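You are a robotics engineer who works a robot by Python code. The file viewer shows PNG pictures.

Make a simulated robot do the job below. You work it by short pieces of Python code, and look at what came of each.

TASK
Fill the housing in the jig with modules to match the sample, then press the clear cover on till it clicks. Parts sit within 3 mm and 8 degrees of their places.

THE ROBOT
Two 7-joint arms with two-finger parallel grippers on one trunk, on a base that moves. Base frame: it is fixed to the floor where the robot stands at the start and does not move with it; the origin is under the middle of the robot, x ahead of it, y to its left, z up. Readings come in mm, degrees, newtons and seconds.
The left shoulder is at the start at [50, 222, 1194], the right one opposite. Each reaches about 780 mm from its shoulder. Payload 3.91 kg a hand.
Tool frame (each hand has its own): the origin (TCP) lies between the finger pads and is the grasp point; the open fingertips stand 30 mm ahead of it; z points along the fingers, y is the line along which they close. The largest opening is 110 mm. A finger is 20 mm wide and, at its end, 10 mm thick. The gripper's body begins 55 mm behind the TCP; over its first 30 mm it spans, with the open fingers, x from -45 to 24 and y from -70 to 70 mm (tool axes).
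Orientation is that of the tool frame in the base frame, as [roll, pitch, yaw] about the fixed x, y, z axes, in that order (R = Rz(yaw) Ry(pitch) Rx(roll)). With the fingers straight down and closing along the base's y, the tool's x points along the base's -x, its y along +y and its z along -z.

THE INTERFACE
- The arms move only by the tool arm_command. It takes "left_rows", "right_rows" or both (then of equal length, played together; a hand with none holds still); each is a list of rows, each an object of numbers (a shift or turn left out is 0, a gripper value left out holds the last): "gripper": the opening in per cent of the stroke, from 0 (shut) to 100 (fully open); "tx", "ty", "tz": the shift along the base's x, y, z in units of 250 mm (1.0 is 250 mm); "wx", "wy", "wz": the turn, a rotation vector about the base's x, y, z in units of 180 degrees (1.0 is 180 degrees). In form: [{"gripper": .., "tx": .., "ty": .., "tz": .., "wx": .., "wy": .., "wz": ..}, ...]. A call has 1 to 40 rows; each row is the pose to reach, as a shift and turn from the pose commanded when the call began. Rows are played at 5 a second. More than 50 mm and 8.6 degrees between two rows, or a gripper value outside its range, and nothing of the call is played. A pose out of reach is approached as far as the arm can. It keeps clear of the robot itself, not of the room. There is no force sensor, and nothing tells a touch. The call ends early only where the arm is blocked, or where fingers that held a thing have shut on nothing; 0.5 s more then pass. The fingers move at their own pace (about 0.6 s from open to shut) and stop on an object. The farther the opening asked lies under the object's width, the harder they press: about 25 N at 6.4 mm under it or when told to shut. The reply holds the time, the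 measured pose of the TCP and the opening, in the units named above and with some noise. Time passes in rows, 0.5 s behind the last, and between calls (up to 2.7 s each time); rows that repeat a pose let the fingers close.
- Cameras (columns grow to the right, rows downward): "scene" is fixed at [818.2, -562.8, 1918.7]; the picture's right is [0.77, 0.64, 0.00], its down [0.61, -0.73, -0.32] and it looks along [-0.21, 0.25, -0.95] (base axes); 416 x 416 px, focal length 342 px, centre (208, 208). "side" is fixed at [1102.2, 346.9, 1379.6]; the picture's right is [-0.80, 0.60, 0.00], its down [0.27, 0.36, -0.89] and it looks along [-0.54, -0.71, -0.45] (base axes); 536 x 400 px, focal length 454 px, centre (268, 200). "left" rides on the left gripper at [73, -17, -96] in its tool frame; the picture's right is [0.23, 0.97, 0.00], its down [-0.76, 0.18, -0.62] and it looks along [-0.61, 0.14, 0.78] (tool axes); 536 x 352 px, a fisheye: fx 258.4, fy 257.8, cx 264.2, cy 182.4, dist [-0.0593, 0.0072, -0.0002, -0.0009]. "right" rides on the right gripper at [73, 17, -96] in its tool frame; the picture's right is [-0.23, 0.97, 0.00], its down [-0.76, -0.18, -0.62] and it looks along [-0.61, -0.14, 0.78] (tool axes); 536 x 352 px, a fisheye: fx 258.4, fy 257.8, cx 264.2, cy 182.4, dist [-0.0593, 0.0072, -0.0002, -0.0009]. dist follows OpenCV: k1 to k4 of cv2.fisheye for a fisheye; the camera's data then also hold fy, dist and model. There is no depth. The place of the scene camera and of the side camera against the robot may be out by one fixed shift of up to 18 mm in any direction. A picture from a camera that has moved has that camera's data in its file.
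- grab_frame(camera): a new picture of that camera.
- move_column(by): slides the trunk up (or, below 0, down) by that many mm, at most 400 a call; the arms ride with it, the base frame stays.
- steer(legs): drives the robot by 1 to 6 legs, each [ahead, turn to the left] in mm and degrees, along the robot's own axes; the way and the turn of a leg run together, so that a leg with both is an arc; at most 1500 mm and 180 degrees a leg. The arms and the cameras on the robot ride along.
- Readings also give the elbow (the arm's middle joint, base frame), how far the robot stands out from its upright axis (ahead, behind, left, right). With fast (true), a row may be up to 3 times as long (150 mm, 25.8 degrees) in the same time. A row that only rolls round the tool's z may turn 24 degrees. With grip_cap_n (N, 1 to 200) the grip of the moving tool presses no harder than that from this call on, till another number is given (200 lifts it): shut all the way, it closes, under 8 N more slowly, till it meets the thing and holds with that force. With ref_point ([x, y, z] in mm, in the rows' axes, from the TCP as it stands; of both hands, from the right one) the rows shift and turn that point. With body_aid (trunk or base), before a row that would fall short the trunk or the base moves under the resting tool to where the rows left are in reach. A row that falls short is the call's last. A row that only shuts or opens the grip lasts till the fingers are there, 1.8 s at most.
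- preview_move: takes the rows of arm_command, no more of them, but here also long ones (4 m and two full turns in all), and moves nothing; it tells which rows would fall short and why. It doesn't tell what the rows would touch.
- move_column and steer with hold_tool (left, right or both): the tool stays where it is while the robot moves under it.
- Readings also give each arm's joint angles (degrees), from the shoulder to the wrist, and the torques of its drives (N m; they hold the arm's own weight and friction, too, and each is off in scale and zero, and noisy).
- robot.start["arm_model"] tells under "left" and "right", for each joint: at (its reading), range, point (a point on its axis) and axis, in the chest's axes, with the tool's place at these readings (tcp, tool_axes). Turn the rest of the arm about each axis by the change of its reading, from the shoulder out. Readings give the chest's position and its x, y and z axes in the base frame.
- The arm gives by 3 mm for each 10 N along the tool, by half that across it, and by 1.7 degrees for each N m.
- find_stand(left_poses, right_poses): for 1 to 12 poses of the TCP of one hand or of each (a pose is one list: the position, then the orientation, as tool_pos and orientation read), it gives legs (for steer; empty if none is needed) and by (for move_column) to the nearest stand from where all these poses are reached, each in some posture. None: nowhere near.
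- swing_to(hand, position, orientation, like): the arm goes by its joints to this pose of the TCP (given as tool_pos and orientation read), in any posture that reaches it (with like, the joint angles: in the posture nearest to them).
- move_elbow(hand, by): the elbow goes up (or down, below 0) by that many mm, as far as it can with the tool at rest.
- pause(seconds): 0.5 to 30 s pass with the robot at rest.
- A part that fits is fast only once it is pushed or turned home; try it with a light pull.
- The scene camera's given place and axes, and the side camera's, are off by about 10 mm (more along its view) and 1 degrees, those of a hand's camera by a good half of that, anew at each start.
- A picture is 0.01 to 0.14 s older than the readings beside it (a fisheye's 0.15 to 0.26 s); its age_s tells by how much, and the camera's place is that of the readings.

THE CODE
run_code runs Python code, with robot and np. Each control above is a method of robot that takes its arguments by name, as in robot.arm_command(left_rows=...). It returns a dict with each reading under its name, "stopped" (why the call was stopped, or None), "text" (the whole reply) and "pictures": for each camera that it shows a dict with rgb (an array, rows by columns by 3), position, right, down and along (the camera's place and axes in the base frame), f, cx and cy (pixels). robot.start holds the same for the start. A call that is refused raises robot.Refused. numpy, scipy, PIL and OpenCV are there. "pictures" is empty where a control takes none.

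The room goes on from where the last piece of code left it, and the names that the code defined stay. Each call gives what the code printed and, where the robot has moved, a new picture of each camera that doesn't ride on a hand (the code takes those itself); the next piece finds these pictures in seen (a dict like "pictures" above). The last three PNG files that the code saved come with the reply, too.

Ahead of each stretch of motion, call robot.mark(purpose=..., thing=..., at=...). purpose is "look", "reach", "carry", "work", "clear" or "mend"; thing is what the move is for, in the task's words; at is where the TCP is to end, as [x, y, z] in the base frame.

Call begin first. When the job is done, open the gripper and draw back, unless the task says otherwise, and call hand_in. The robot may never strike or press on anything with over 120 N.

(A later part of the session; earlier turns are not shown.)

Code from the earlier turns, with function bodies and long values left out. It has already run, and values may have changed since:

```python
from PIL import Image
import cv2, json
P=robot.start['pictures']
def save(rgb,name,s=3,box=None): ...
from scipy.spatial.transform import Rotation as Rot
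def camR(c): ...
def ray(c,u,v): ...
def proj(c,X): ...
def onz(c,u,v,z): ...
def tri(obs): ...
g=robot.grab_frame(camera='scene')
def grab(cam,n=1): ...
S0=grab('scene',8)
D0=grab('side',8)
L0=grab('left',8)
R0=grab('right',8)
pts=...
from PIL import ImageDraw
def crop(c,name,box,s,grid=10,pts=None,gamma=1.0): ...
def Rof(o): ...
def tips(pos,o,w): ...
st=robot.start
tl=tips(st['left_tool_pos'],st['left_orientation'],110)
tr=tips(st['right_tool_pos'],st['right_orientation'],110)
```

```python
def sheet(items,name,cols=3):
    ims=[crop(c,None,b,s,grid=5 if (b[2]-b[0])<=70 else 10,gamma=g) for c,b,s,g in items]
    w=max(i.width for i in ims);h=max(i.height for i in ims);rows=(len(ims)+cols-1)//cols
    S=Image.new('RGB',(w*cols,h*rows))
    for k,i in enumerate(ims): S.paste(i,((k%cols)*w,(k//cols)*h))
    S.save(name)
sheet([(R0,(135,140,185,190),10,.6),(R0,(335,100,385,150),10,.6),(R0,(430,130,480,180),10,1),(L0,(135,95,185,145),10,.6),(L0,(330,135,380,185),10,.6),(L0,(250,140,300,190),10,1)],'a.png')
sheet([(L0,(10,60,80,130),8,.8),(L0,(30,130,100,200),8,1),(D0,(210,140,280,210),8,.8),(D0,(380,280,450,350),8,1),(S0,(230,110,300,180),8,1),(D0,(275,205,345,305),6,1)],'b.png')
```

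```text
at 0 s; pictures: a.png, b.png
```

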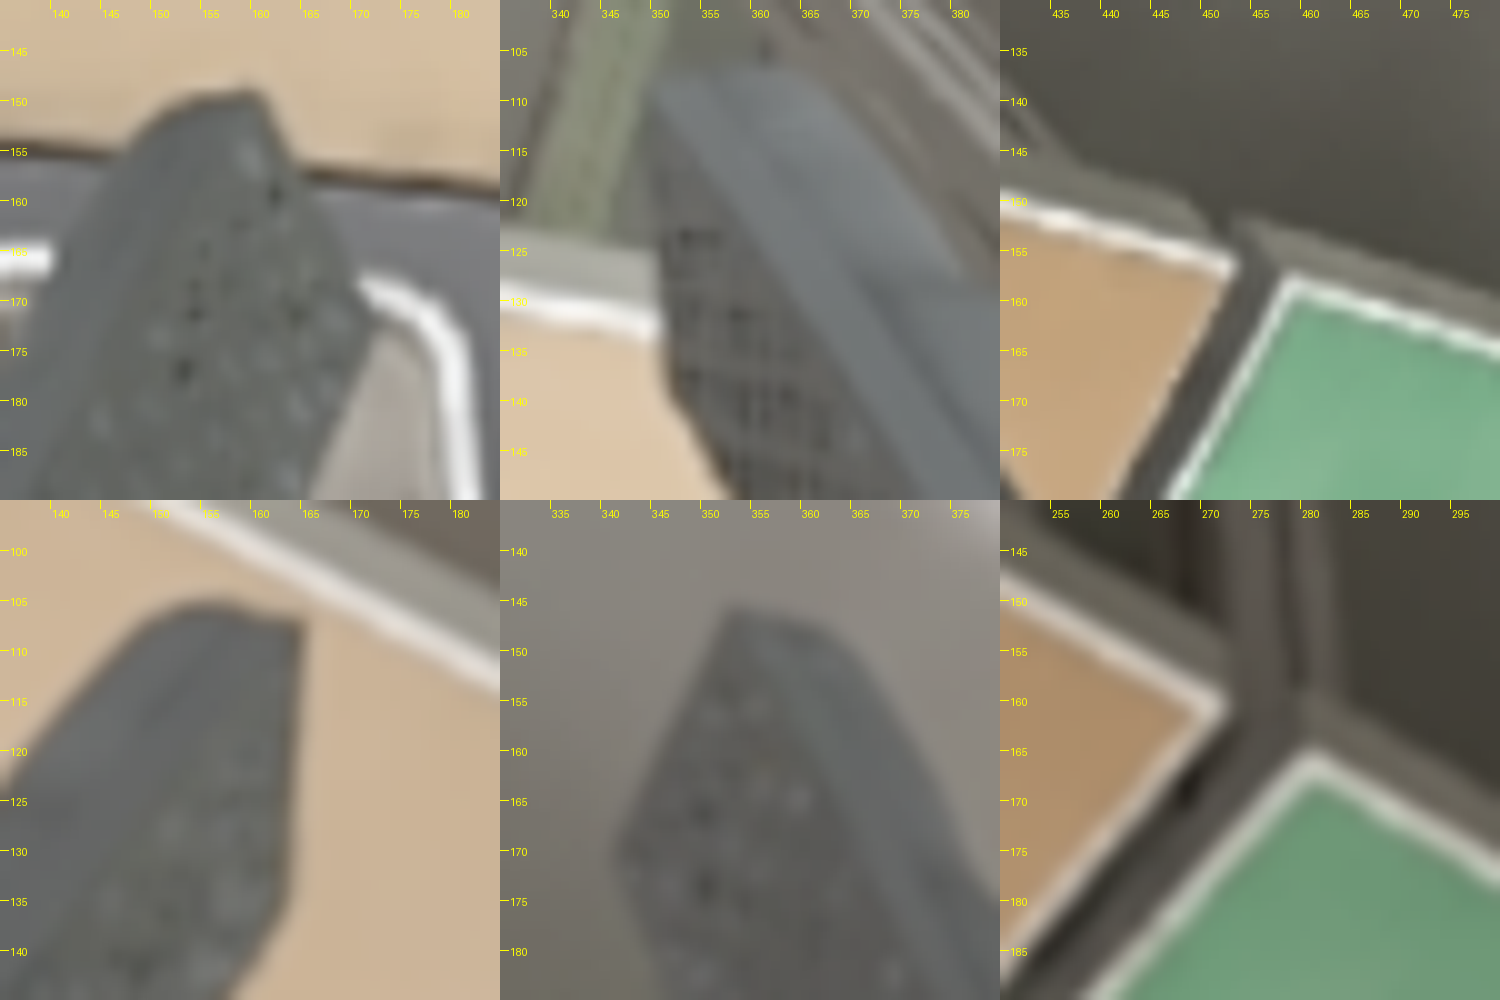

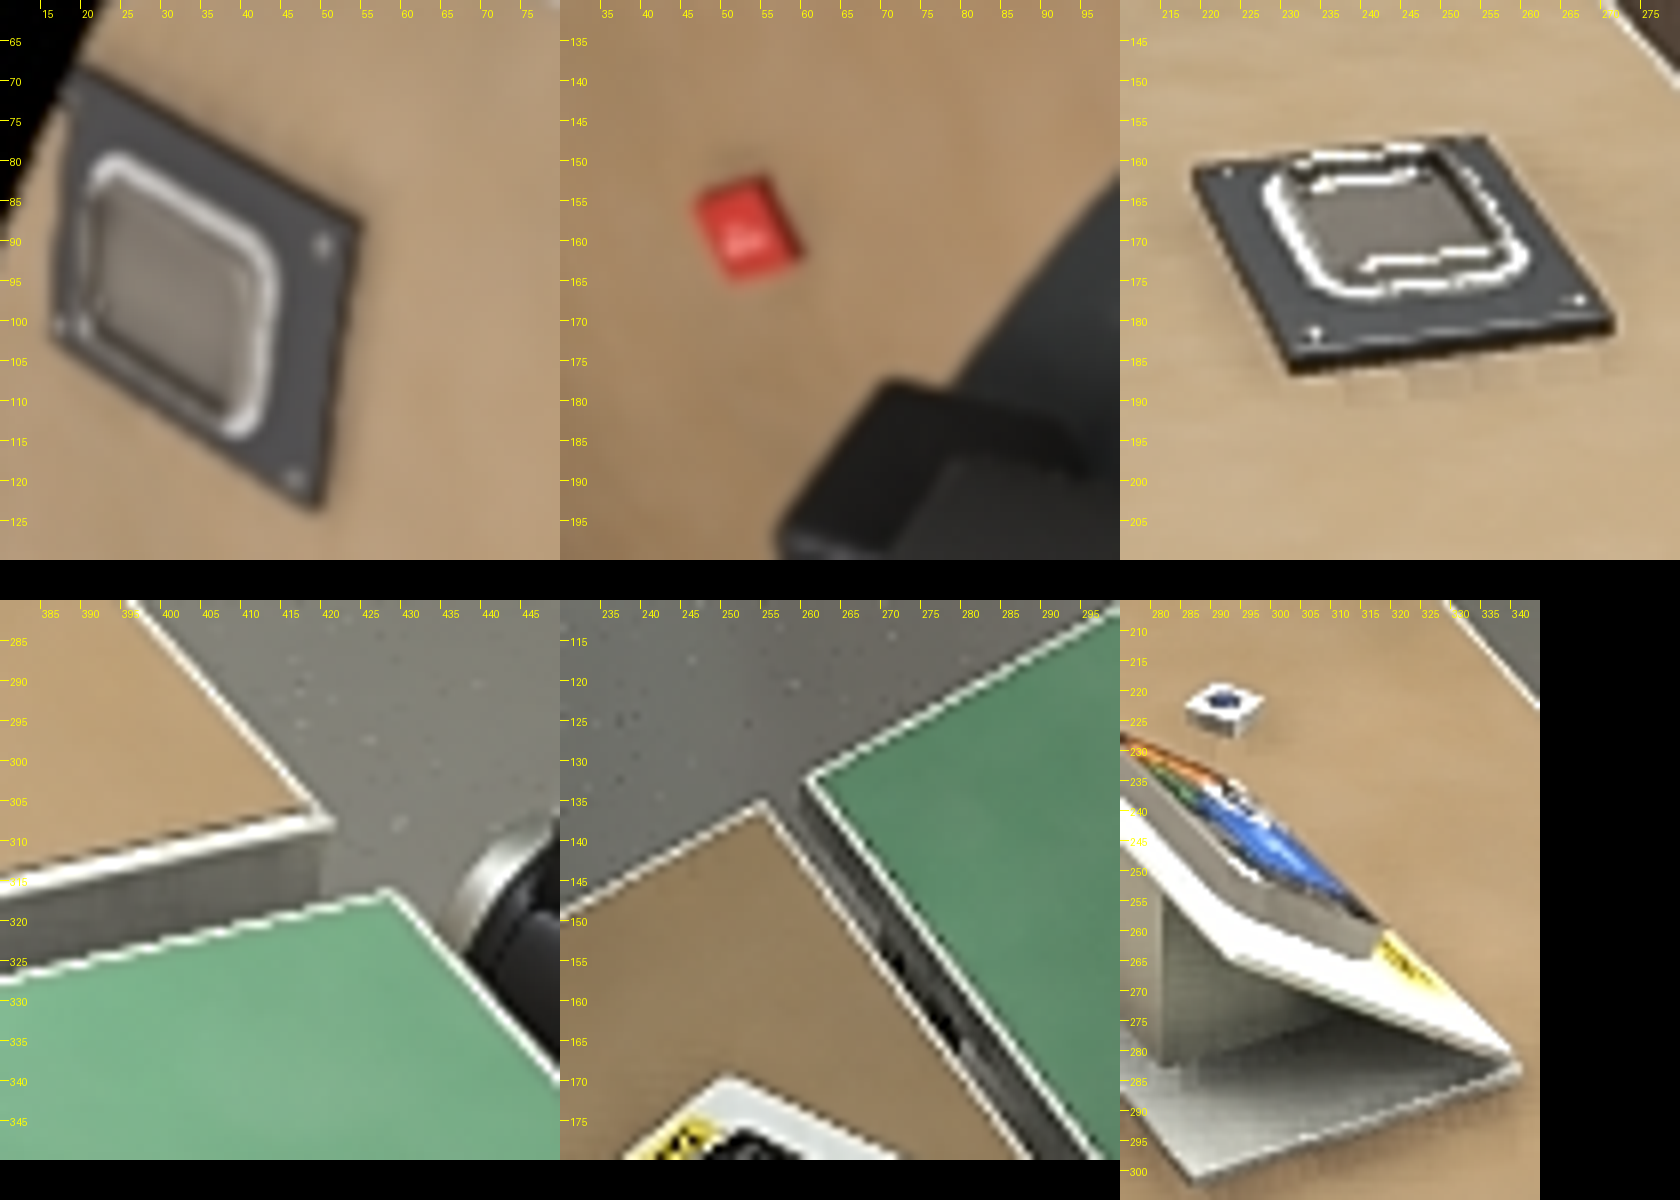

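```python
from scipy.optimize import least_squares
V={'S0':S0,'D0':D0,'L0':L0,'R0':R0}
for k,n in zip(V,['scene','side','left','right']): V[k]['name']=n
V['L0']['tool']=(np.array(st['left_tool_pos']),Rof(st['left_orientation']))
V['R0']['tool']=(np.array(st['right_tool_pos']),Rof(st['right_orientation']))
# nominal hand camera mounts in tool frame
for k in('L0','R0'):
    p,R=V[k]['tool'];print(k,R.T@(V[k]['position']-p),(camR(V[k])@R).round(4))
print([robot.grab_frame(camera='right')['pictures']['right']['position'] for _ in range(3)])
DEL={n:np.zeros(6) for n in['scene','side','left','right']}
def cor(c,d=None):
    d=DEL[c['name']] if d is None else d
    R=camR(c); U,_,Vt=np.linalg.svd(R);R=U@Vt
    c2=dict(c); c2['position']=np.asarray(c['position'])+R.T@d[:3]
    R2=Rot.from_rotvec(np.radians(d[3:6])).as_matrix()@R
    c2['right'],c2['down'],c2['along']=R2; return c2
OBS=[('S0','sA',123.9,241.7,.3),('S0','sB',137.1,266.2,.3),('S0','sC',92.1,292.6,.3),('S0','sD',80.0,266.8,.3),
('D0','sA',267.4,177.3,.3),('D0','sB',234.4,181.5,.3),('D0','sC',223.5,161.5,.3),
('L0','sA',50.3,90.4,.4),('L0','sB',46.6,119.8,.4),('L0','sC',17.4,100.6,.4),
('R0','sA',190.7,165.6,.4),('R0','sB',192.4,199.6,.4),('R0','sD',122.3,159,.4),
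('S0','c1',255.3,135.3,.5),('S0','c2',260.8,132.2,.5),('D0','c1',421,307.5,.7),('D0','c2',428.8,316.3,.7),('L0','c1',272,160.7,.7),('L0','c2',281,166,.7),('R0','c1',453,156.7,.7),('R0','c2',459,158.3,.7),
('S0','cam',193.1,206.4,.4),('D0','cam',292.4,221.6,.3),('R0','cam',315.8,183.8,.3),
('S0','red',166.8,296.8,.5),('D0','red',188,193.4,.5),('L0','red',52.7,159,.6),
('S0','blue',217.4,378.7,.5),('D0','blue',75.6,210.4,.5),('S0','orange',267.7,265.7,.5),('D0','orange',166.7,267.3,.5),('S0','spk',298.3,228,.5),('D0','spk',205.3,313.7,.5),
('S0','p1',275.3,181.2,.5),('D0','p1',292.5,264,1),('S0','p2',239,212,.5),('D0','p2',255.3,221.7,.7),('S0','p3',274,192.5,.5),('D0','p3',287,301.5,.7),('S0','p4',239.5,222,.5),('D0','p4',250.5,255.7,.7)]
def tp(v,p): return V[v]['tool'][0]+V[v]['tool'][1]@np.array(p,float)
KN=[('R0',tp('R0',(10,-55,30)),160.8,148.7,1),('R0',tp('R0',(-10,-55,30)),172.8,173,1),('R0',tp('R0',(10,55,30)),349.3,107.7,1),('R0',tp('R0',(-10,55,30)),351.2,138.3,1),
('L0',tp('L0',(10,-55,30)),165.6,106.8,1),('L0',tp('L0',(-10,-55,30)),163.7,136.5,1),('L0',tp('L0',(10,55,30)),352.5,145,1),('L0',tp('L0',(-10,55,30)),340.7,170,1),
('D0',tp('R0',(0,-60,30)),348,79.8,1),('D0',tp('R0',(0,60,30)),387.7,88.8,1),('D0',tp('L0',(0,-60,30)),460.5,78,1),('D0',tp('L0',(0,60,30)),528,90.8,1.5),
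('S0',tp('R0',(-10,-55,30)),86.8,147.5,1),('S0',tp('L0',(-10,-55,30)),174,60,1),('S0',tp('L0',(-10,55,30)),200.5,33.7,1)]
def BA(verbose=True):
    names=sorted({o[1] for o in OBS}); cams=list(DEL)
    X0=[tri([(cor(V[o[0]]),o[2],o[3]) for o in OBS if o[1]==n])[0] for n in names]
    def f(x):
        d={c:x[6*i:6*i+6] for i,c in enumerate(cams)}; X=dict(zip(names,x[24:].reshape(-1,3)))
        C={k:cor(v,d[v['name']]) for k,v in V.items()}
        r=[(proj(C[v],X[n])-[u,w])/s for v,n,u,w,s in OBS]+[(proj(C[v],p)-[u,w])/s for v,p,u,w,s in KN]
        for c in cams:
            k=1 if c in('scene','side') else .4
            r.append(d[c]/(np.array([12,12,15,.9,.9,.9])*k))
        r.append(np.array([X['sA'][2]-X[s][2] for s in('sB','sC','sD')]+[X['c1'][2]-X['c2'][2],X['red'][2]-X['blue'][2]])/.3)
        return np.concatenate(r)
    s=least_squares(f,np.concatenate([DEL[c] for c in cams]+X0),loss='soft_l1')
    for i,c in enumerate(cams): DEL[c]=s.x[6*i:6*i+6]
    X=dict(zip(names,s.x[24:].reshape(-1,3)))
    if verbose:
        for c in cams: print(c,DEL[c].round(2))
        for n in names: print(n,X[n].round(1))
        r=f(s.x)
        print([(o[0],o[1],r[2*i:2*i+2].round(1)) for i,o in enumerate(OBS+KN) if np.abs(r[2*i:2*i+2]).max()>1.5])
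    return X
X=BA()
```

```text
L0 [ 72.75680377 -16.14612973 -97.8       ] [[ 2.255e-01  9.743e-01  4.000e-04]
 [-7.620e-01  1.765e-01 -6.230e-01]
 [-6.070e-01  1.402e-01  7.822e-01]]
R0 [ 72.83233729  19.03219712 -96.16062665] [[-0.227   0.9739  0.0012]
 [-0.7628 -0.1771 -0.6219]
 [-0.6054 -0.1421  0.7831]]
[array([ 227.4, -337.6, 1267.3]), array([ 227.4, -337.6, 1267.3]), array([ 227.4, -337.6, 1267.3])]
scene [ 8.320e+00  2.160e+00  1.064e+01 -2.600e-01  1.000e-02 -2.090e+00]
side [-10.4    7.63  -2.71   0.2    0.27  -0.24]
left [2.95 2.95 2.79 0.22 0.07 0.13]
right [ 4.09  2.21  4.09  0.46 -0.04  0.06]
blue [ 915.3 -652.7  887.3]
c1 [561.1  26.5 877.2]
c2 [569.3  47.9 877.2]
cam [ 556.5 -309.   887.4]
orange [ 849.2 -319.4  887.5]
p1 [ 721.5 -111.4  955.8]
p2 [ 691.6 -257.2  957.2]
p3 [ 731.9 -112.6  884.1]
p4 [ 702.4 -260.   884.5]
red [ 669.5 -572.7  887.3]
sA [ 460.1 -527.5  888.9]
sB [ 542.2 -559.2  888.9]
sC [ 489.8 -696.6  888.9]
sD [ 408.3 -665.   888.9]
spk [ 856.9 -165.5  887.5]
[]
at 0 s; pictures: none, as the robot has not moved
```

```python
a=robot.grab_frame(camera='right')['pictures']['right']['rgb'].astype(float);b=robot.grab_frame(camera='right')['pictures']['right']['rgb'].astype(float);print('frame noise',(a-b).std())
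Sc=cor(S0);Dc=cor(D0)
for k,p in {'edge0':(0,826),'corner':(767,406),'far':(1172,951),'far2':(755,1246)}.items(): print(k,onz(Sc,p[0]/3,p[1]/3,878).round())
print('board',tri([(Sc,333,271.7),(Dc,99,341)]), 'cover',tri([(Sc,243.3,336.7),(Dc,97,232)]))
def ortho(c,center,half,z,s=4,yaw=0,name=None,gamma=1,tick=10,plane=None,pts=None,lines=None):
    # picture: up = heading yaw, left = +90deg
    hx,hy=(half,half) if np.isscalar(half) else half
    if plane is None:
        up=np.array([np.cos(np.radians(yaw)),np.sin(np.radians(yaw)),0]);rt=np.array([up[1],-up[0],0]);o=np.array([center[0],center[1],z])
    else: o,rt,up=plane
    W=int(2*hx*s);H=int(2*hy*s)
    xs=(np.arange(W)+.5)/s-hx;ys=hy-(np.arange(H)+.5)/s
    G=o+xs[None,:,None]*rt+ys[:,None,None]*up
    uv=(proj(c,G)-.5).astype(np.float32)
    im=cv2.remap(np.asarray(c['rgb'],np.float32),uv[...,0],uv[...,1],cv2.INTER_CUBIC)
    im=Image.fromarray((255*(np.clip(im,0,255)/255)**gamma).astype(np.uint8));d=ImageDraw.Draw(im)
    if tick:
        for t in range(-int(hx//tick)*tick,int(hx)+1,tick): d.line([((t+hx)*s,0),((t+hx)*s,6)],fill=(255,255,0));d.text(((t+hx)*s+2,6),str(t),fill=(255,255,0))
        for t in range(-int(hy//tick)*tick,int(hy)+1,tick): d.line([(0,(hy-t)*s),(6,(hy-t)*s)],fill=(255,255,0));d.text((8,(hy-t)*s-4),str(t),fill=(255,255,0))
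    def px(p):
        p=np.asarray(p,float);n=np.cross(rt,up);q=np.asarray(c['position']);p=q+(p-q)*((o-q)@n)/((p-q)@n)
        return (((p-o)@rt+hx)*s,(hy-(p-o)@up)*s)
    for L in (lines or []): d.line([px(p) for p in L],fill=(255,0,255))
    for p in (pts if pts is not None else []):
        x,y=px(p);d.ellipse([x-2,y-2,x+2,y+2],fill=(255,0,255))
    if name: im.save(name)
    return im
def tile(ims,name,cols=3):
    w=max(i.width for i in ims);h=max(i.height for i in ims);rows=(len(ims)+cols-1)//cols
    S=Image.new('RGB',(w*cols,h*rows))
    for k,i in enumerate(ims): S.paste(i,((k%cols)*w,(k//cols)*h))
    S.save(name)
ortho(Sc,(740,-400),(420,380),887,1.8,-21,'a.png',tick=50)
ortho(Dc,(740,-400),(420,380),887,1.8,-21,'b.png',tick=50)
for nm,p in {'blue':[915,-653],'board':[1020,-212],'cover':[920,-527],'jig':[475,-612],'orange':[849,-319],'spk':[857,-165]}.items():
    for h in('left','right'):
        try: print(nm,h,robot.find_stand(**{h+'_poses':[p+[912,180,0,159]]})['text'])
        except Exception as e: print(nm,h,e)
```

```text
frame noise 4.372514724437285
edge0 [ 231. -832.  878.]
corner [563.  27. 878.]
far [1209. -224.  878.]
far2 [1040. -667.  878.]
board (array([1011.45179143, -214.59565267,  882.85319585]), [np.float64(0.8886113211957537), np.float64(0.888611321195502)]) cover (array([ 908.51061913, -524.44998578,  887.86861972]), [np.float64(0.5646045224136821), np.float64(0.5646045224136294)])
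blue left legs: [[0.0, -59.0], [437.3, 0.0], [0.0, -31.0]]
by: -200.0
blue right legs: [[0.0, -63.4], [503.1, 0.0], [0.0, 123.4]]
by: -200.0
board left legs: [[0.0, -36.9], [375.0, 0.0], [0.0, -23.1]]
by: -200.0
board right legs: [[0.0, -36.9], [375.0, 0.0], [0.0, 96.9]]
by: -200.0
cover left legs: [[0.0, -36.9], [375.0, 0.0], [0.0, -53.1]]
by: -200.0
cover right legs: [[0.0, -36.9], [375.0, 0.0], [0.0, 66.9]]
by: -200.0
jig left legs: [[0.0, -74.1], [546.0, 0.0], [0.0, 74.1]]
by: 0.0
jig right legs: [[0.0, -26.6], [167.7, 0.0], [0.0, 26.6]]
by: 0.0
orange left legs: [[0.0, -36.9], [375.0, 0.0], [0.0, 6.9]]
by: -100.0
orange right legs: [[0.0, -33.7], [270.4, 0.0], [0.0, 63.7]]
by: -100.0
spk left legs: [[0.0, -36.9], [375.0, 0.0], [0.0, 21.9]]
by: -100.0
spk right legs: [[0.0, 26.6], [335.4, 0.0], [0.0, -11.6]]
by: 0.0
at 0 s; pictures: scene, side, a.png, b.png
```

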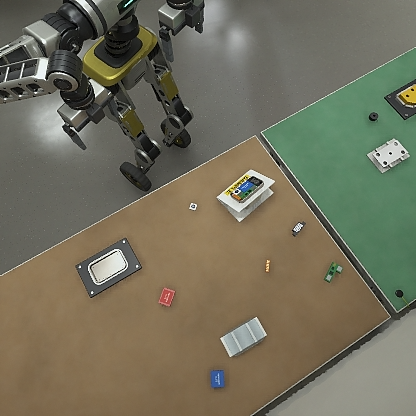

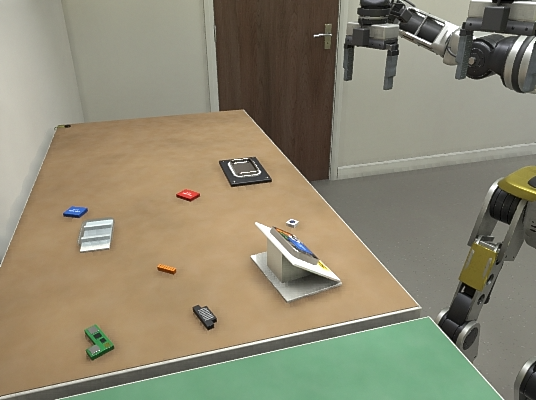

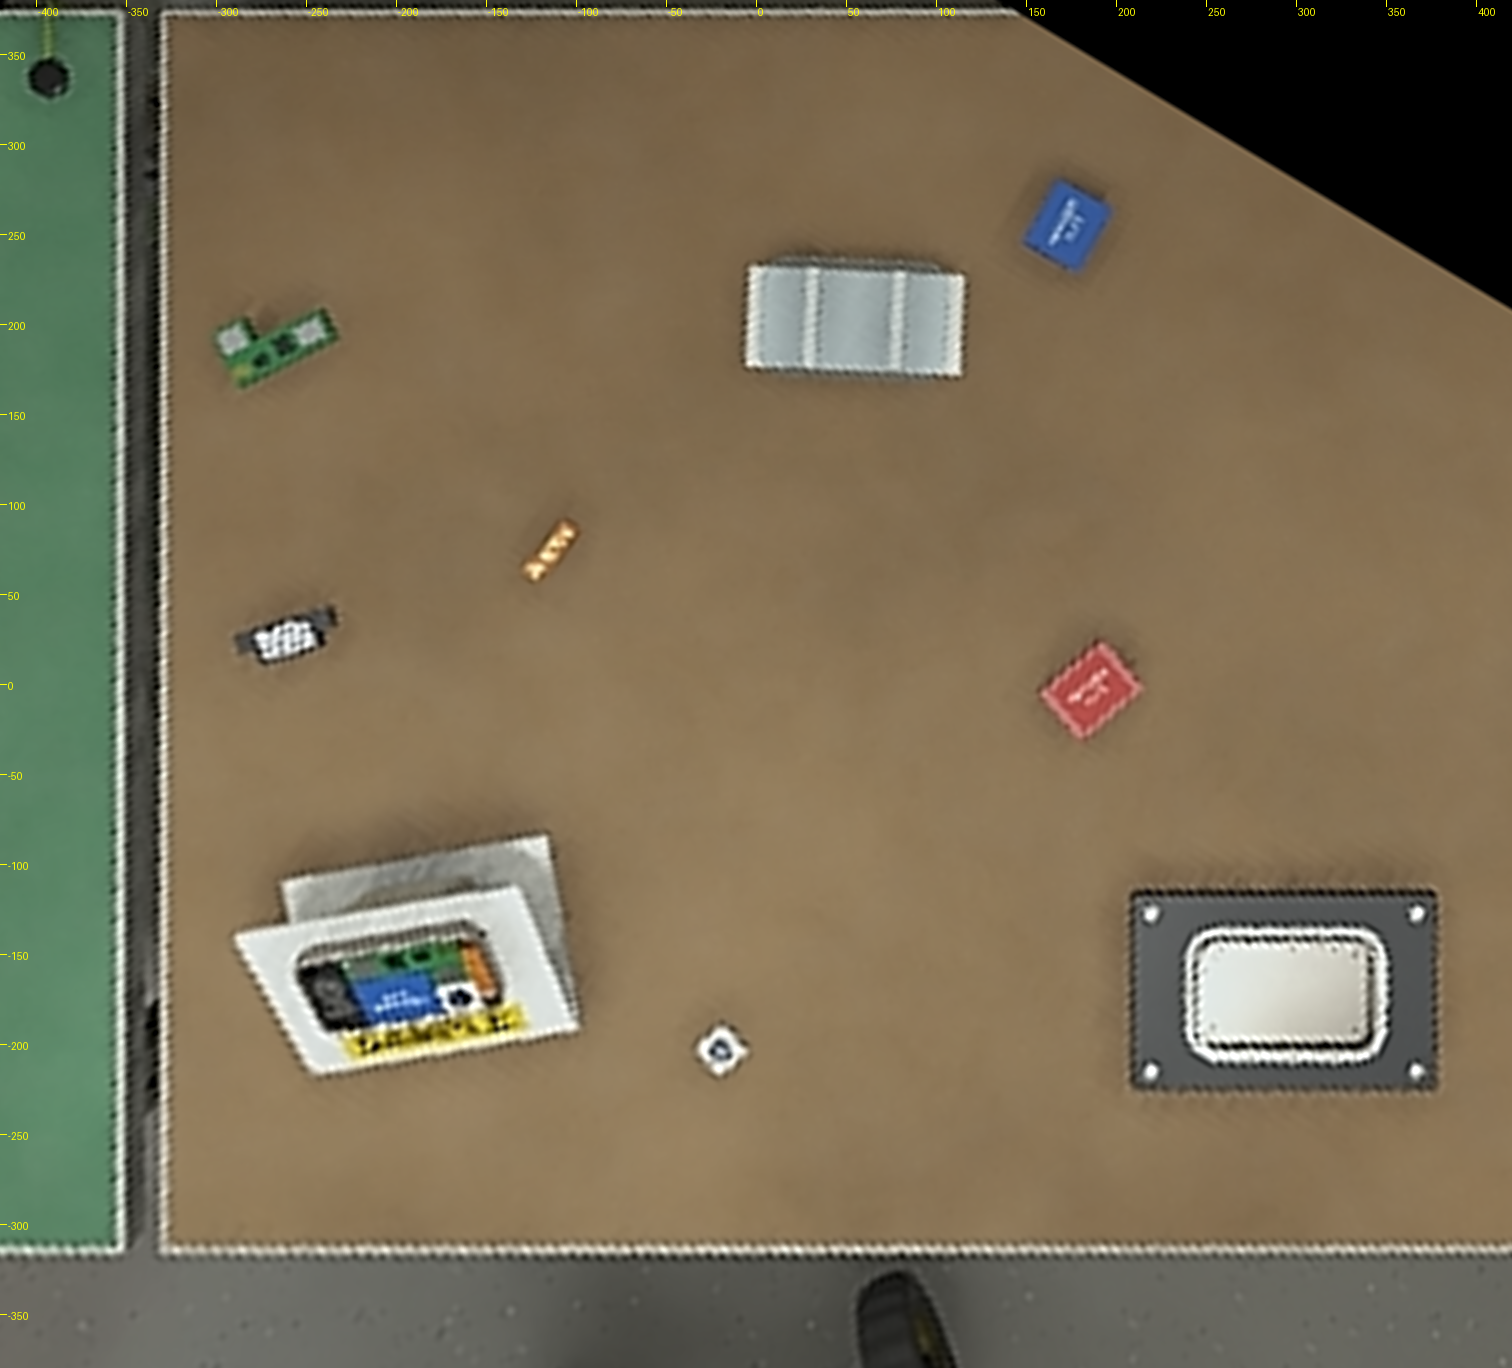

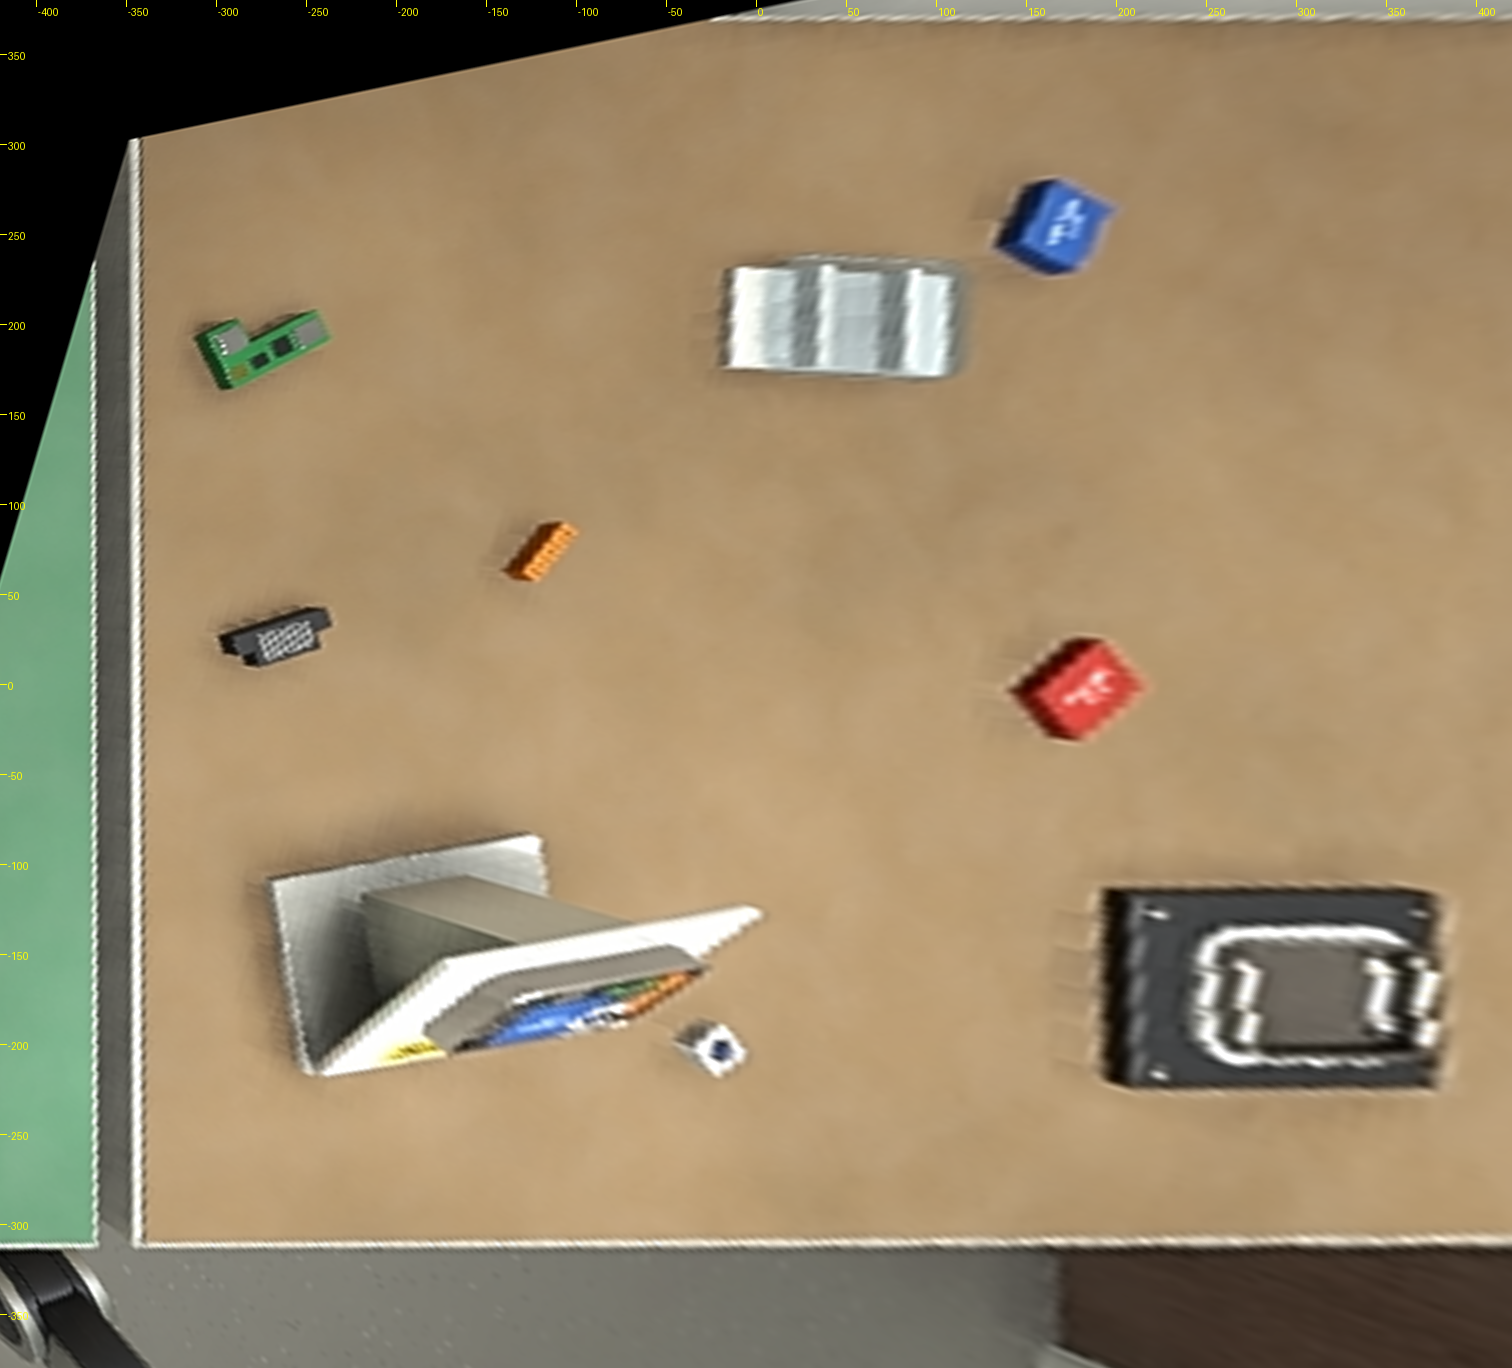

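```python
S0b=grab('scene',24);S0b['name']='scene';Sc=cor(S0b);Lc=cor(L0)
q1=tri([(Sc,250.8,169.2),(Dc,340.5,280.5),(Lc,212,178)]);print(q1)
q2=tri([(Sc,216.2,197.5),(cor(R0),350,193.5)]);print(q2)
rt=X['p2']-X['p1'];rt[2]=0;rt/=np.linalg.norm(rt)
up=(X['p1']+X['p2']-q1[0]-q2[0])/2;up-=rt*(up@rt);print(np.linalg.norm(up));up/=np.linalg.norm(up);nn=np.cross(rt,up);print(rt,up,nn,np.degrees(np.arcsin(up[2])))
so=(X['p1']+X['p2']+q1[0]+q2[0])/4;print(so)
tile([ortho(c,None,(80,65),None,5,plane=(so+nn*11,rt,up)) for c in(Sc,Lc)]+[ortho(c,(475,-612),(80,65),893,5,-21) for c in (Sc,Dc)],'a.png',2)
crop(Dc,'b.png',(420,150,536,400),4,gamma=.7)
AM=robot.start['arm_model']
def fk(q,h='left'):
    m=AM[h];T=np.eye(4);pts=[]
    for i in range(7):
        a=np.array(m['axis'][i]);a=a/np.linalg.norm(a);p=np.array(m['point'][i]);R=Rot.from_rotvec(a*np.radians(q[i]-m['at'][i])).as_matrix()
        pts.append(T[:3,:3]@p+T[:3,3])
        A=np.eye(4);A[:3,:3]=R;A[:3,3]=p-R@p;T=T@A
    return T[:3,:3]@np.array(m['tcp'])+T[:3,3],T[:3,:3]@np.array(m['tool_axes']).T,np.array(pts)
print(fk([0,0,0,0,0,0,0]))
for poses in ([[915,-653],[1011,-215],[908,-524],[475,-612],[849,-319],[857,-165]],[[556,-309],[475,-612]],[[556,-309],[475,-612],[849,-319],[857,-165]],[[556,-309],[915,-653],[1011,-215],[908,-524],[475,-612],[849,-319],[857,-165]],[[1150,-400]]):
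  for h in('left','right'):
    print(h,poses,robot.find_stand(**{h+'_poses':[p+[912,180,0,159] for p in poses]})['text'])
```

```text
(array([626.3433249 , -93.15873076, 889.8710091 ]), [np.float64(0.3324789375156446), np.float64(0.8516006454335449), np.float64(0.8709886536899222)])
(array([ 596.43004033, -241.05007488,  889.69959616]), [np.float64(0.03892732972347743), np.float64(0.038927329723560875)])
117.45421208215313
[-0.20040884 -0.97971235  0.        ] [ 0.80641556 -0.16495945  0.56787527] [-0.55635441  0.11380722  0.82311462] 34.60219411304924
[ 658.96794829 -175.70275567  923.13497361]
(array([  50.12967443,  222.13636207, -775.59769113]), array([[-1.00000117e+00, -1.82178594e-05, -1.74849265e-05],
       [-1.83978123e-05,  1.00000130e+00, -2.22588249e-06],
       [ 1.65849842e-05, -2.67556626e-06, -1.00000022e+00]]), array([[  50.        ,  157.8       ,    0.        ],
       [  50.        ,  222.2       ,    0.        ],
       [  50.04480181,  222.23697485,  -89.27937402],
       [  70.09091789,  222.13591406, -297.58723037],
       [  50.10370505,  222.14691689, -389.70656169],
       [  50.06100943,  222.17502917, -585.59767273],
       [  50.09156309,  222.15572255, -640.59766086]]))
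left [[915, -653], [1011, -215], [908, -524], [475, -612], [849, -319], [857, -165]] legs: [[0.0, -36.9], [375.0, 0.0], [0.0, -53.1]]
by: -200.0
right [[915, -653], [1011, -215], [908, -524], [475, -612], [849, -319], [857, -165]] legs: [[0.0, -36.9], [375.0, 0.0], [0.0, 96.9]]
by: -200.0
left [[556, -309], [475, -612]] legs: [[0.0, -74.1], [546.0, 0.0], [0.0, 74.1]]
by: 0.0
right [[556, -309], [475, -612]] legs: [[0.0, -45.0], [106.1, 0.0], [0.0, 45.0]]
by: -100.0
left [[556, -309], [475, -612], [849, -319], [857, -165]] legs: [[0.0, -51.3], [480.2, 0.0], [0.0, 36.3]]
by: -200.0
right [[556, -309], [475, -612], [849, -319], [857, -165]] legs: [[225.0, 0.0], [0.0, 30.0]]
by: -100.0
left [[556, -309], [915, -653], [1011, -215], [908, -524], [475, -612], [849, -319], [857, -165]] legs: None
by: None
right [[556, -309], [915, -653], [1011, -215], [908, -524], [475, -612], [849, -319], [857, -165]] legs: None
by: None
left [[1150, -400]] legs: None
by: None
right [[1150, -400]] legs: None
by: None
at 0 s; pictures: scene, side, a.png, b.png
```

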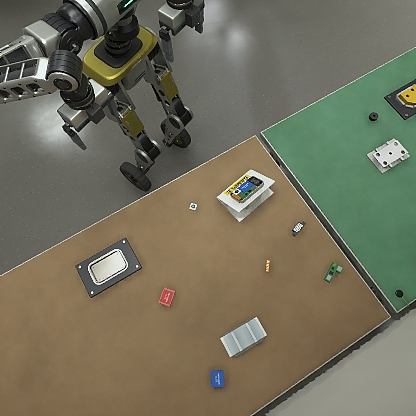

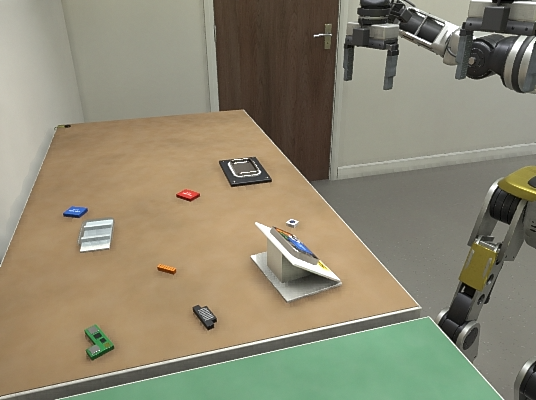

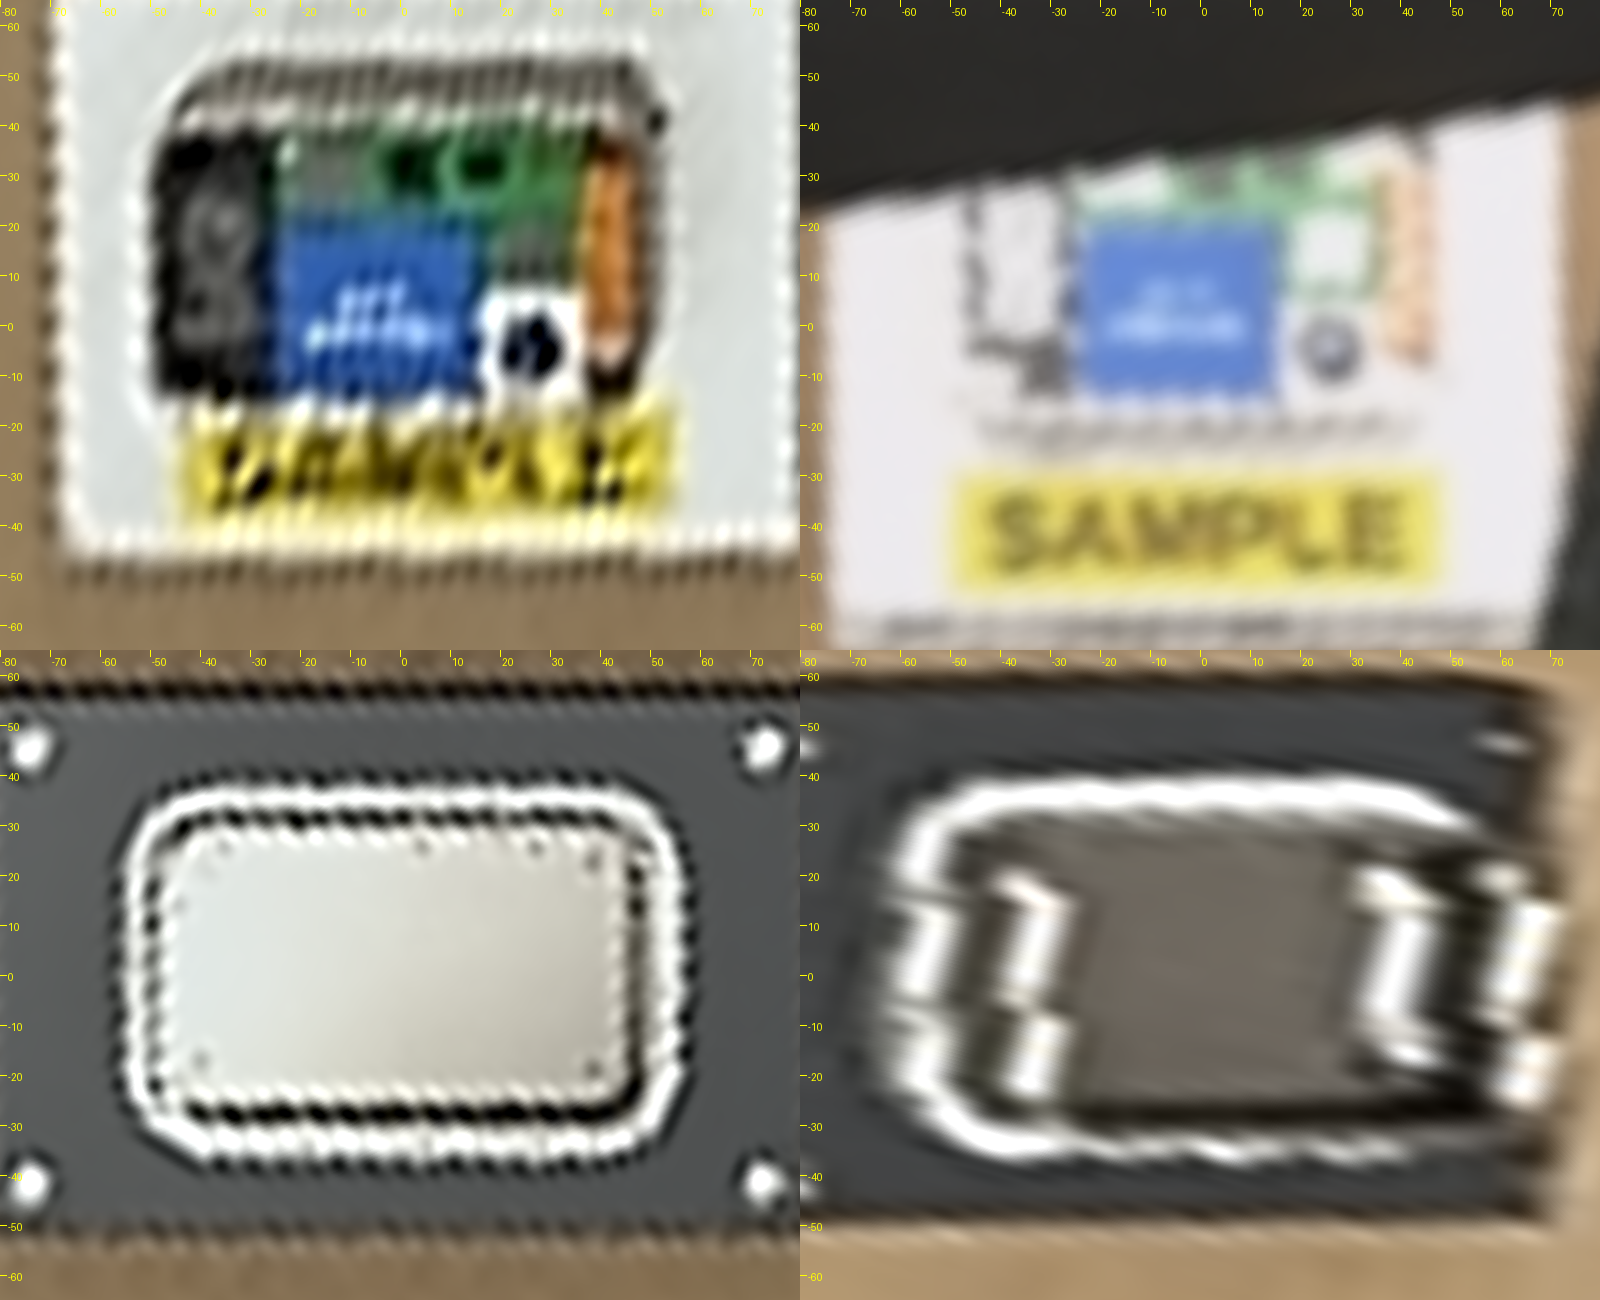

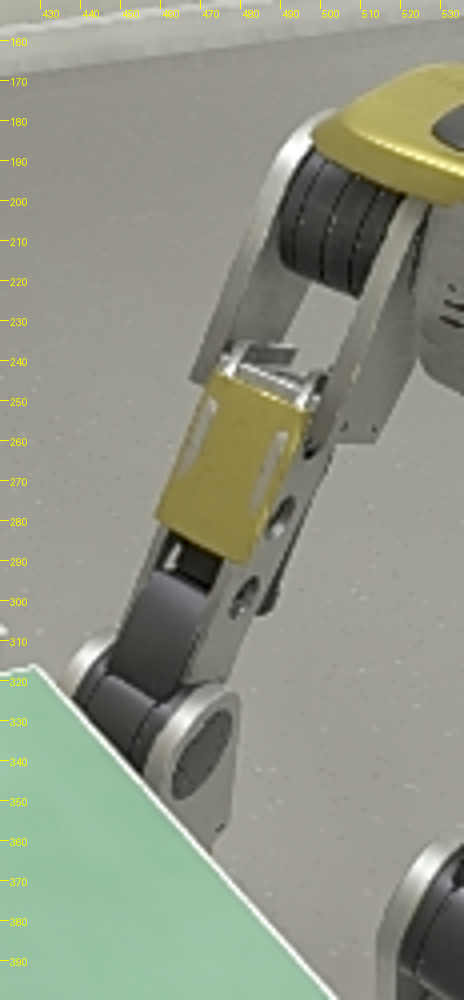

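```python
print('pelvis FR lower',tri([(Sc,105,86),(Dc,498.5,186)]))
print('pelvis FR upper',tri([(Sc,109,78.5),(Dc,504,178)]))
for z in (830,860,890):
    print(z,[onz(Sc,*p,z).round() for p in[(105,86),(82,67),(157,42),(140,25),(130,66)]])
print('knee R',tri([(Sc,152,148),(Dc,452,326)]))
print('wheel',onz(Sc,135,177,80),onz(Sc,178,135,80))
Rc=cor(R0)
ea=np.array([np.cos(np.radians(21.1)),-np.sin(np.radians(21.1)),0]);eb=np.array([-ea[1],ea[0],0]);A0=X['c1']@ea
def ab(p): p=np.array([p[0],p[1],0.]);return np.array([p@ea-A0,p@eb])
def xy(a,b): return ((a+A0)*ea+b*eb)[:2]
def ona(c,u,v,a):
    d=ray(c,u,v);o=c['position'];return o+d*(a+A0-o@ea)/(d@ea)
print('edge top',ona(Rc,300,124.7,0),'edge bottom',ona(Rc,300,116.5,0))
print('leg foot',ab(onz(Rc,340,72,0)),ab(onz(Lc,254,72,0)),ab(onz(Rc,120,55,0)), 'corner',ab(X['c1']))
for k in('cam','blue','orange','spk','red','p1','p2'):print(k,ab(X[k]).round())
print(ab([300,-225]),ab([1011,-215]),ab([908,-524]),ab([475,-612]))
ortho(Sc,(0,0),(300,300),860,2,0,'a.png',tick=50,gamma=.7)
```

```text
pelvis FR lower (array([   9.48415258, -140.02887701,  879.01285895]), [np.float64(1.0065257560186605), np.float64(1.0065257560185141)])
pelvis FR upper (array([  27.03362825, -122.87435564,  913.12362658]), [np.float64(2.396918751500734), np.float64(2.396918751500866)])
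830 [array([ -30., -119.,  830.]), array([-164., -109.,  830.]), array([-11., 164., 830.]), array([-125.,  189.,  830.]), array([-18.,   9., 830.])]
860 [array([  -7., -132.,  860.]), array([-137., -121.,  860.]), array([ 12., 144., 860.]), array([-99., 168., 860.]), array([  6.,  -7., 860.])]
890 [array([  17., -144.,  890.]), array([-109., -133.,  890.]), array([ 35., 124., 890.]), array([-72., 147., 890.]), array([ 29., -22., 890.])]
knee R (array([ 131.91719188, -112.42474934,  502.58188863]), [np.float64(7.425949099036434), np.float64(7.425949099036391)])
wheel [ -38.92798477 -177.96296672   80.        ] [-17.53613936 192.24826994  80.        ]
edge top [ 427.27505286 -320.3287188   884.17268635] edge bottom [ 428.80463746 -316.36470765  849.35730796]
leg foot [ 67.39607101 192.09309373] [ 62.56317532 181.93986541] [  70.74657461 -984.12848697] corner [  0.         226.71046643]
cam [116. -88.]
blue [ 575. -279.]
orange [393.   8.]
spk [345. 154.]
red [ 317. -293.]
p1 [199. 156.]
p2 [224.   9.]
[-153.05974495 -101.9155029 ] [506.67025023 163.37176302] [ 521.81504986 -161.99055048] [ 149.52588839 -399.96907946]
at 0 s; pictures: a.png
```

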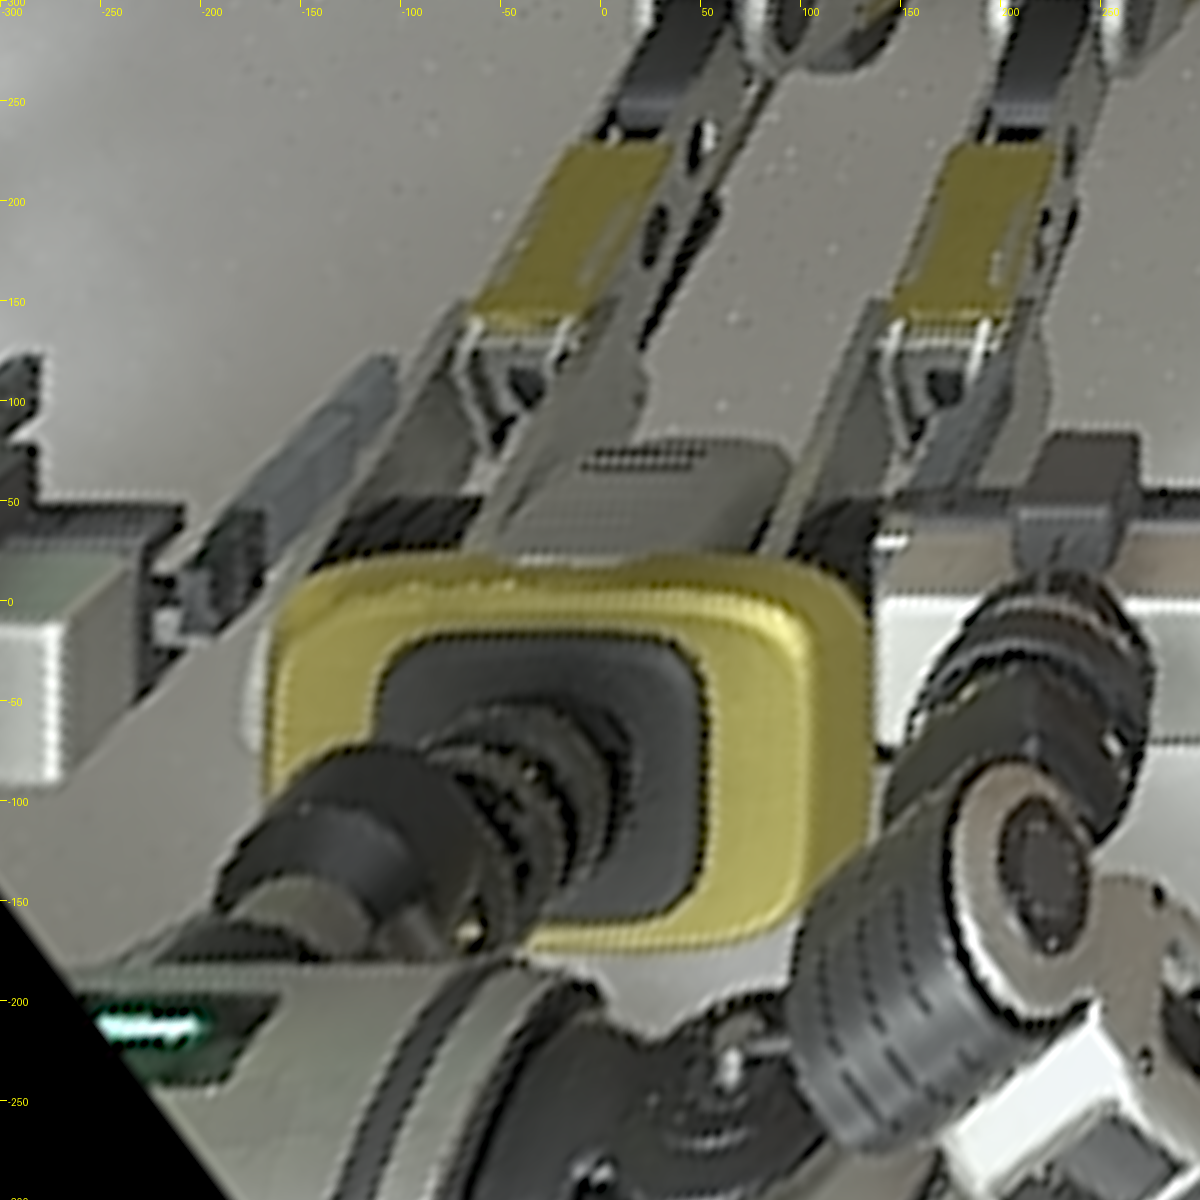

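```python
LOG=[]
def rd(r):
    global LAST
    LAST=r;LOG.append({k:v for k,v in r.items() if k!='pictures'})
    print('t',r['t'],'stopped',r['stopped'],'pos',r['left_tool_pos'],'ori',r['left_orientation'],'w',r['left_width'],'\n q',r['left_joint angles'],'elbow',r['left_elbow'],'chest',r['chest position'],'base',r['robot x, y, heading'],'\n tq',r['left_joint torques'])
    return r
robot.mark(purpose='reach',thing='speaker module',at=[267,-513,1230])
r=rd(robot.steer(legs=[[62,-44],[198,-22]]))
print(r['text'])
c=robot.grab_frame(camera='left')['pictures']['left'];print({k:v for k,v in c.items() if k!='rgb'})
save(c['rgb'],'a.png',2)
```

```text
t 3.9 stopped None pos [276.1, -510.9, 1229.1] ori [-180.0, 0.0, 115.3] w 110.1 
 q [123.1, 6.0, -84.1, 86.5, -57.2, 100.1, -94.7] elbow [512.4, -354.1, 1358.6] chest [174.0, -184.0, 1194.4] base [174.2, -182.4, -64.5] 
 tq [10.92, 2.79, 5.5, -2.7, 0.16, 0.03, -0.14]
t: 3.9
left_tool_pos: [276.1, -510.9, 1229.1]
left_orientation: [-180.0, 0.0, 115.3]
left_width: 110.1
left_joint angles: [123.1, 6.0, -84.1, 86.5, -57.2, 100.1, -94.7]
left_joint torques: [10.92, 2.79, 5.5, -2.7, 0.16, 0.03, -0.14]
left_elbow: [512.4, -354.1, 1358.6]
right_tool_pos: [-20.2, -607.2, 1170.4]
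right_orientation: [-179.9, 0.0, 115.2]
right_width: 109.8
right_joint angles: [-3.1, 104.0, 30.5, 119.6, -63.6, 105.6, -142.6]
right_joint torques: [4.93, 7.89, 4.0, -1.78, 0.04, 0.01, 0.01]
right_elbow: [-254.7, -467.9, 1274.8]
trunk travel left (down, up): [-436.0, 47.0]
robot x, y, heading: [174.2, -182.4, -64.5]
stands out: [384.0, 293.0, 293.0, 578.0]
chest position: [174.0, -184.0, 1194.4]
chest axes: [[0.4257, -0.9049, -0.0002], [0.9049, 0.4257, 0.0002], [0.0, -0.0003, 1.0]]
{'position': array([ 231. , -451.8, 1326.3]), 'right': array([ 7.838e-01,  6.210e-01, -3.000e-04]), 'down': array([ 0.4861, -0.6134,  0.6225]), 'along': array([ 0.3864, -0.4881, -0.7827]), 'f': 258.4, 'cx': 264.2, 'cy': 182.4, 'fy': 257.8, 'dist': array([-0.0593,  0.0072, -0.0002, -0.0009]), 'model': 'fisheye', 'age_s': 0.237}
at 4 s; pictures: scene, side, a.png
```

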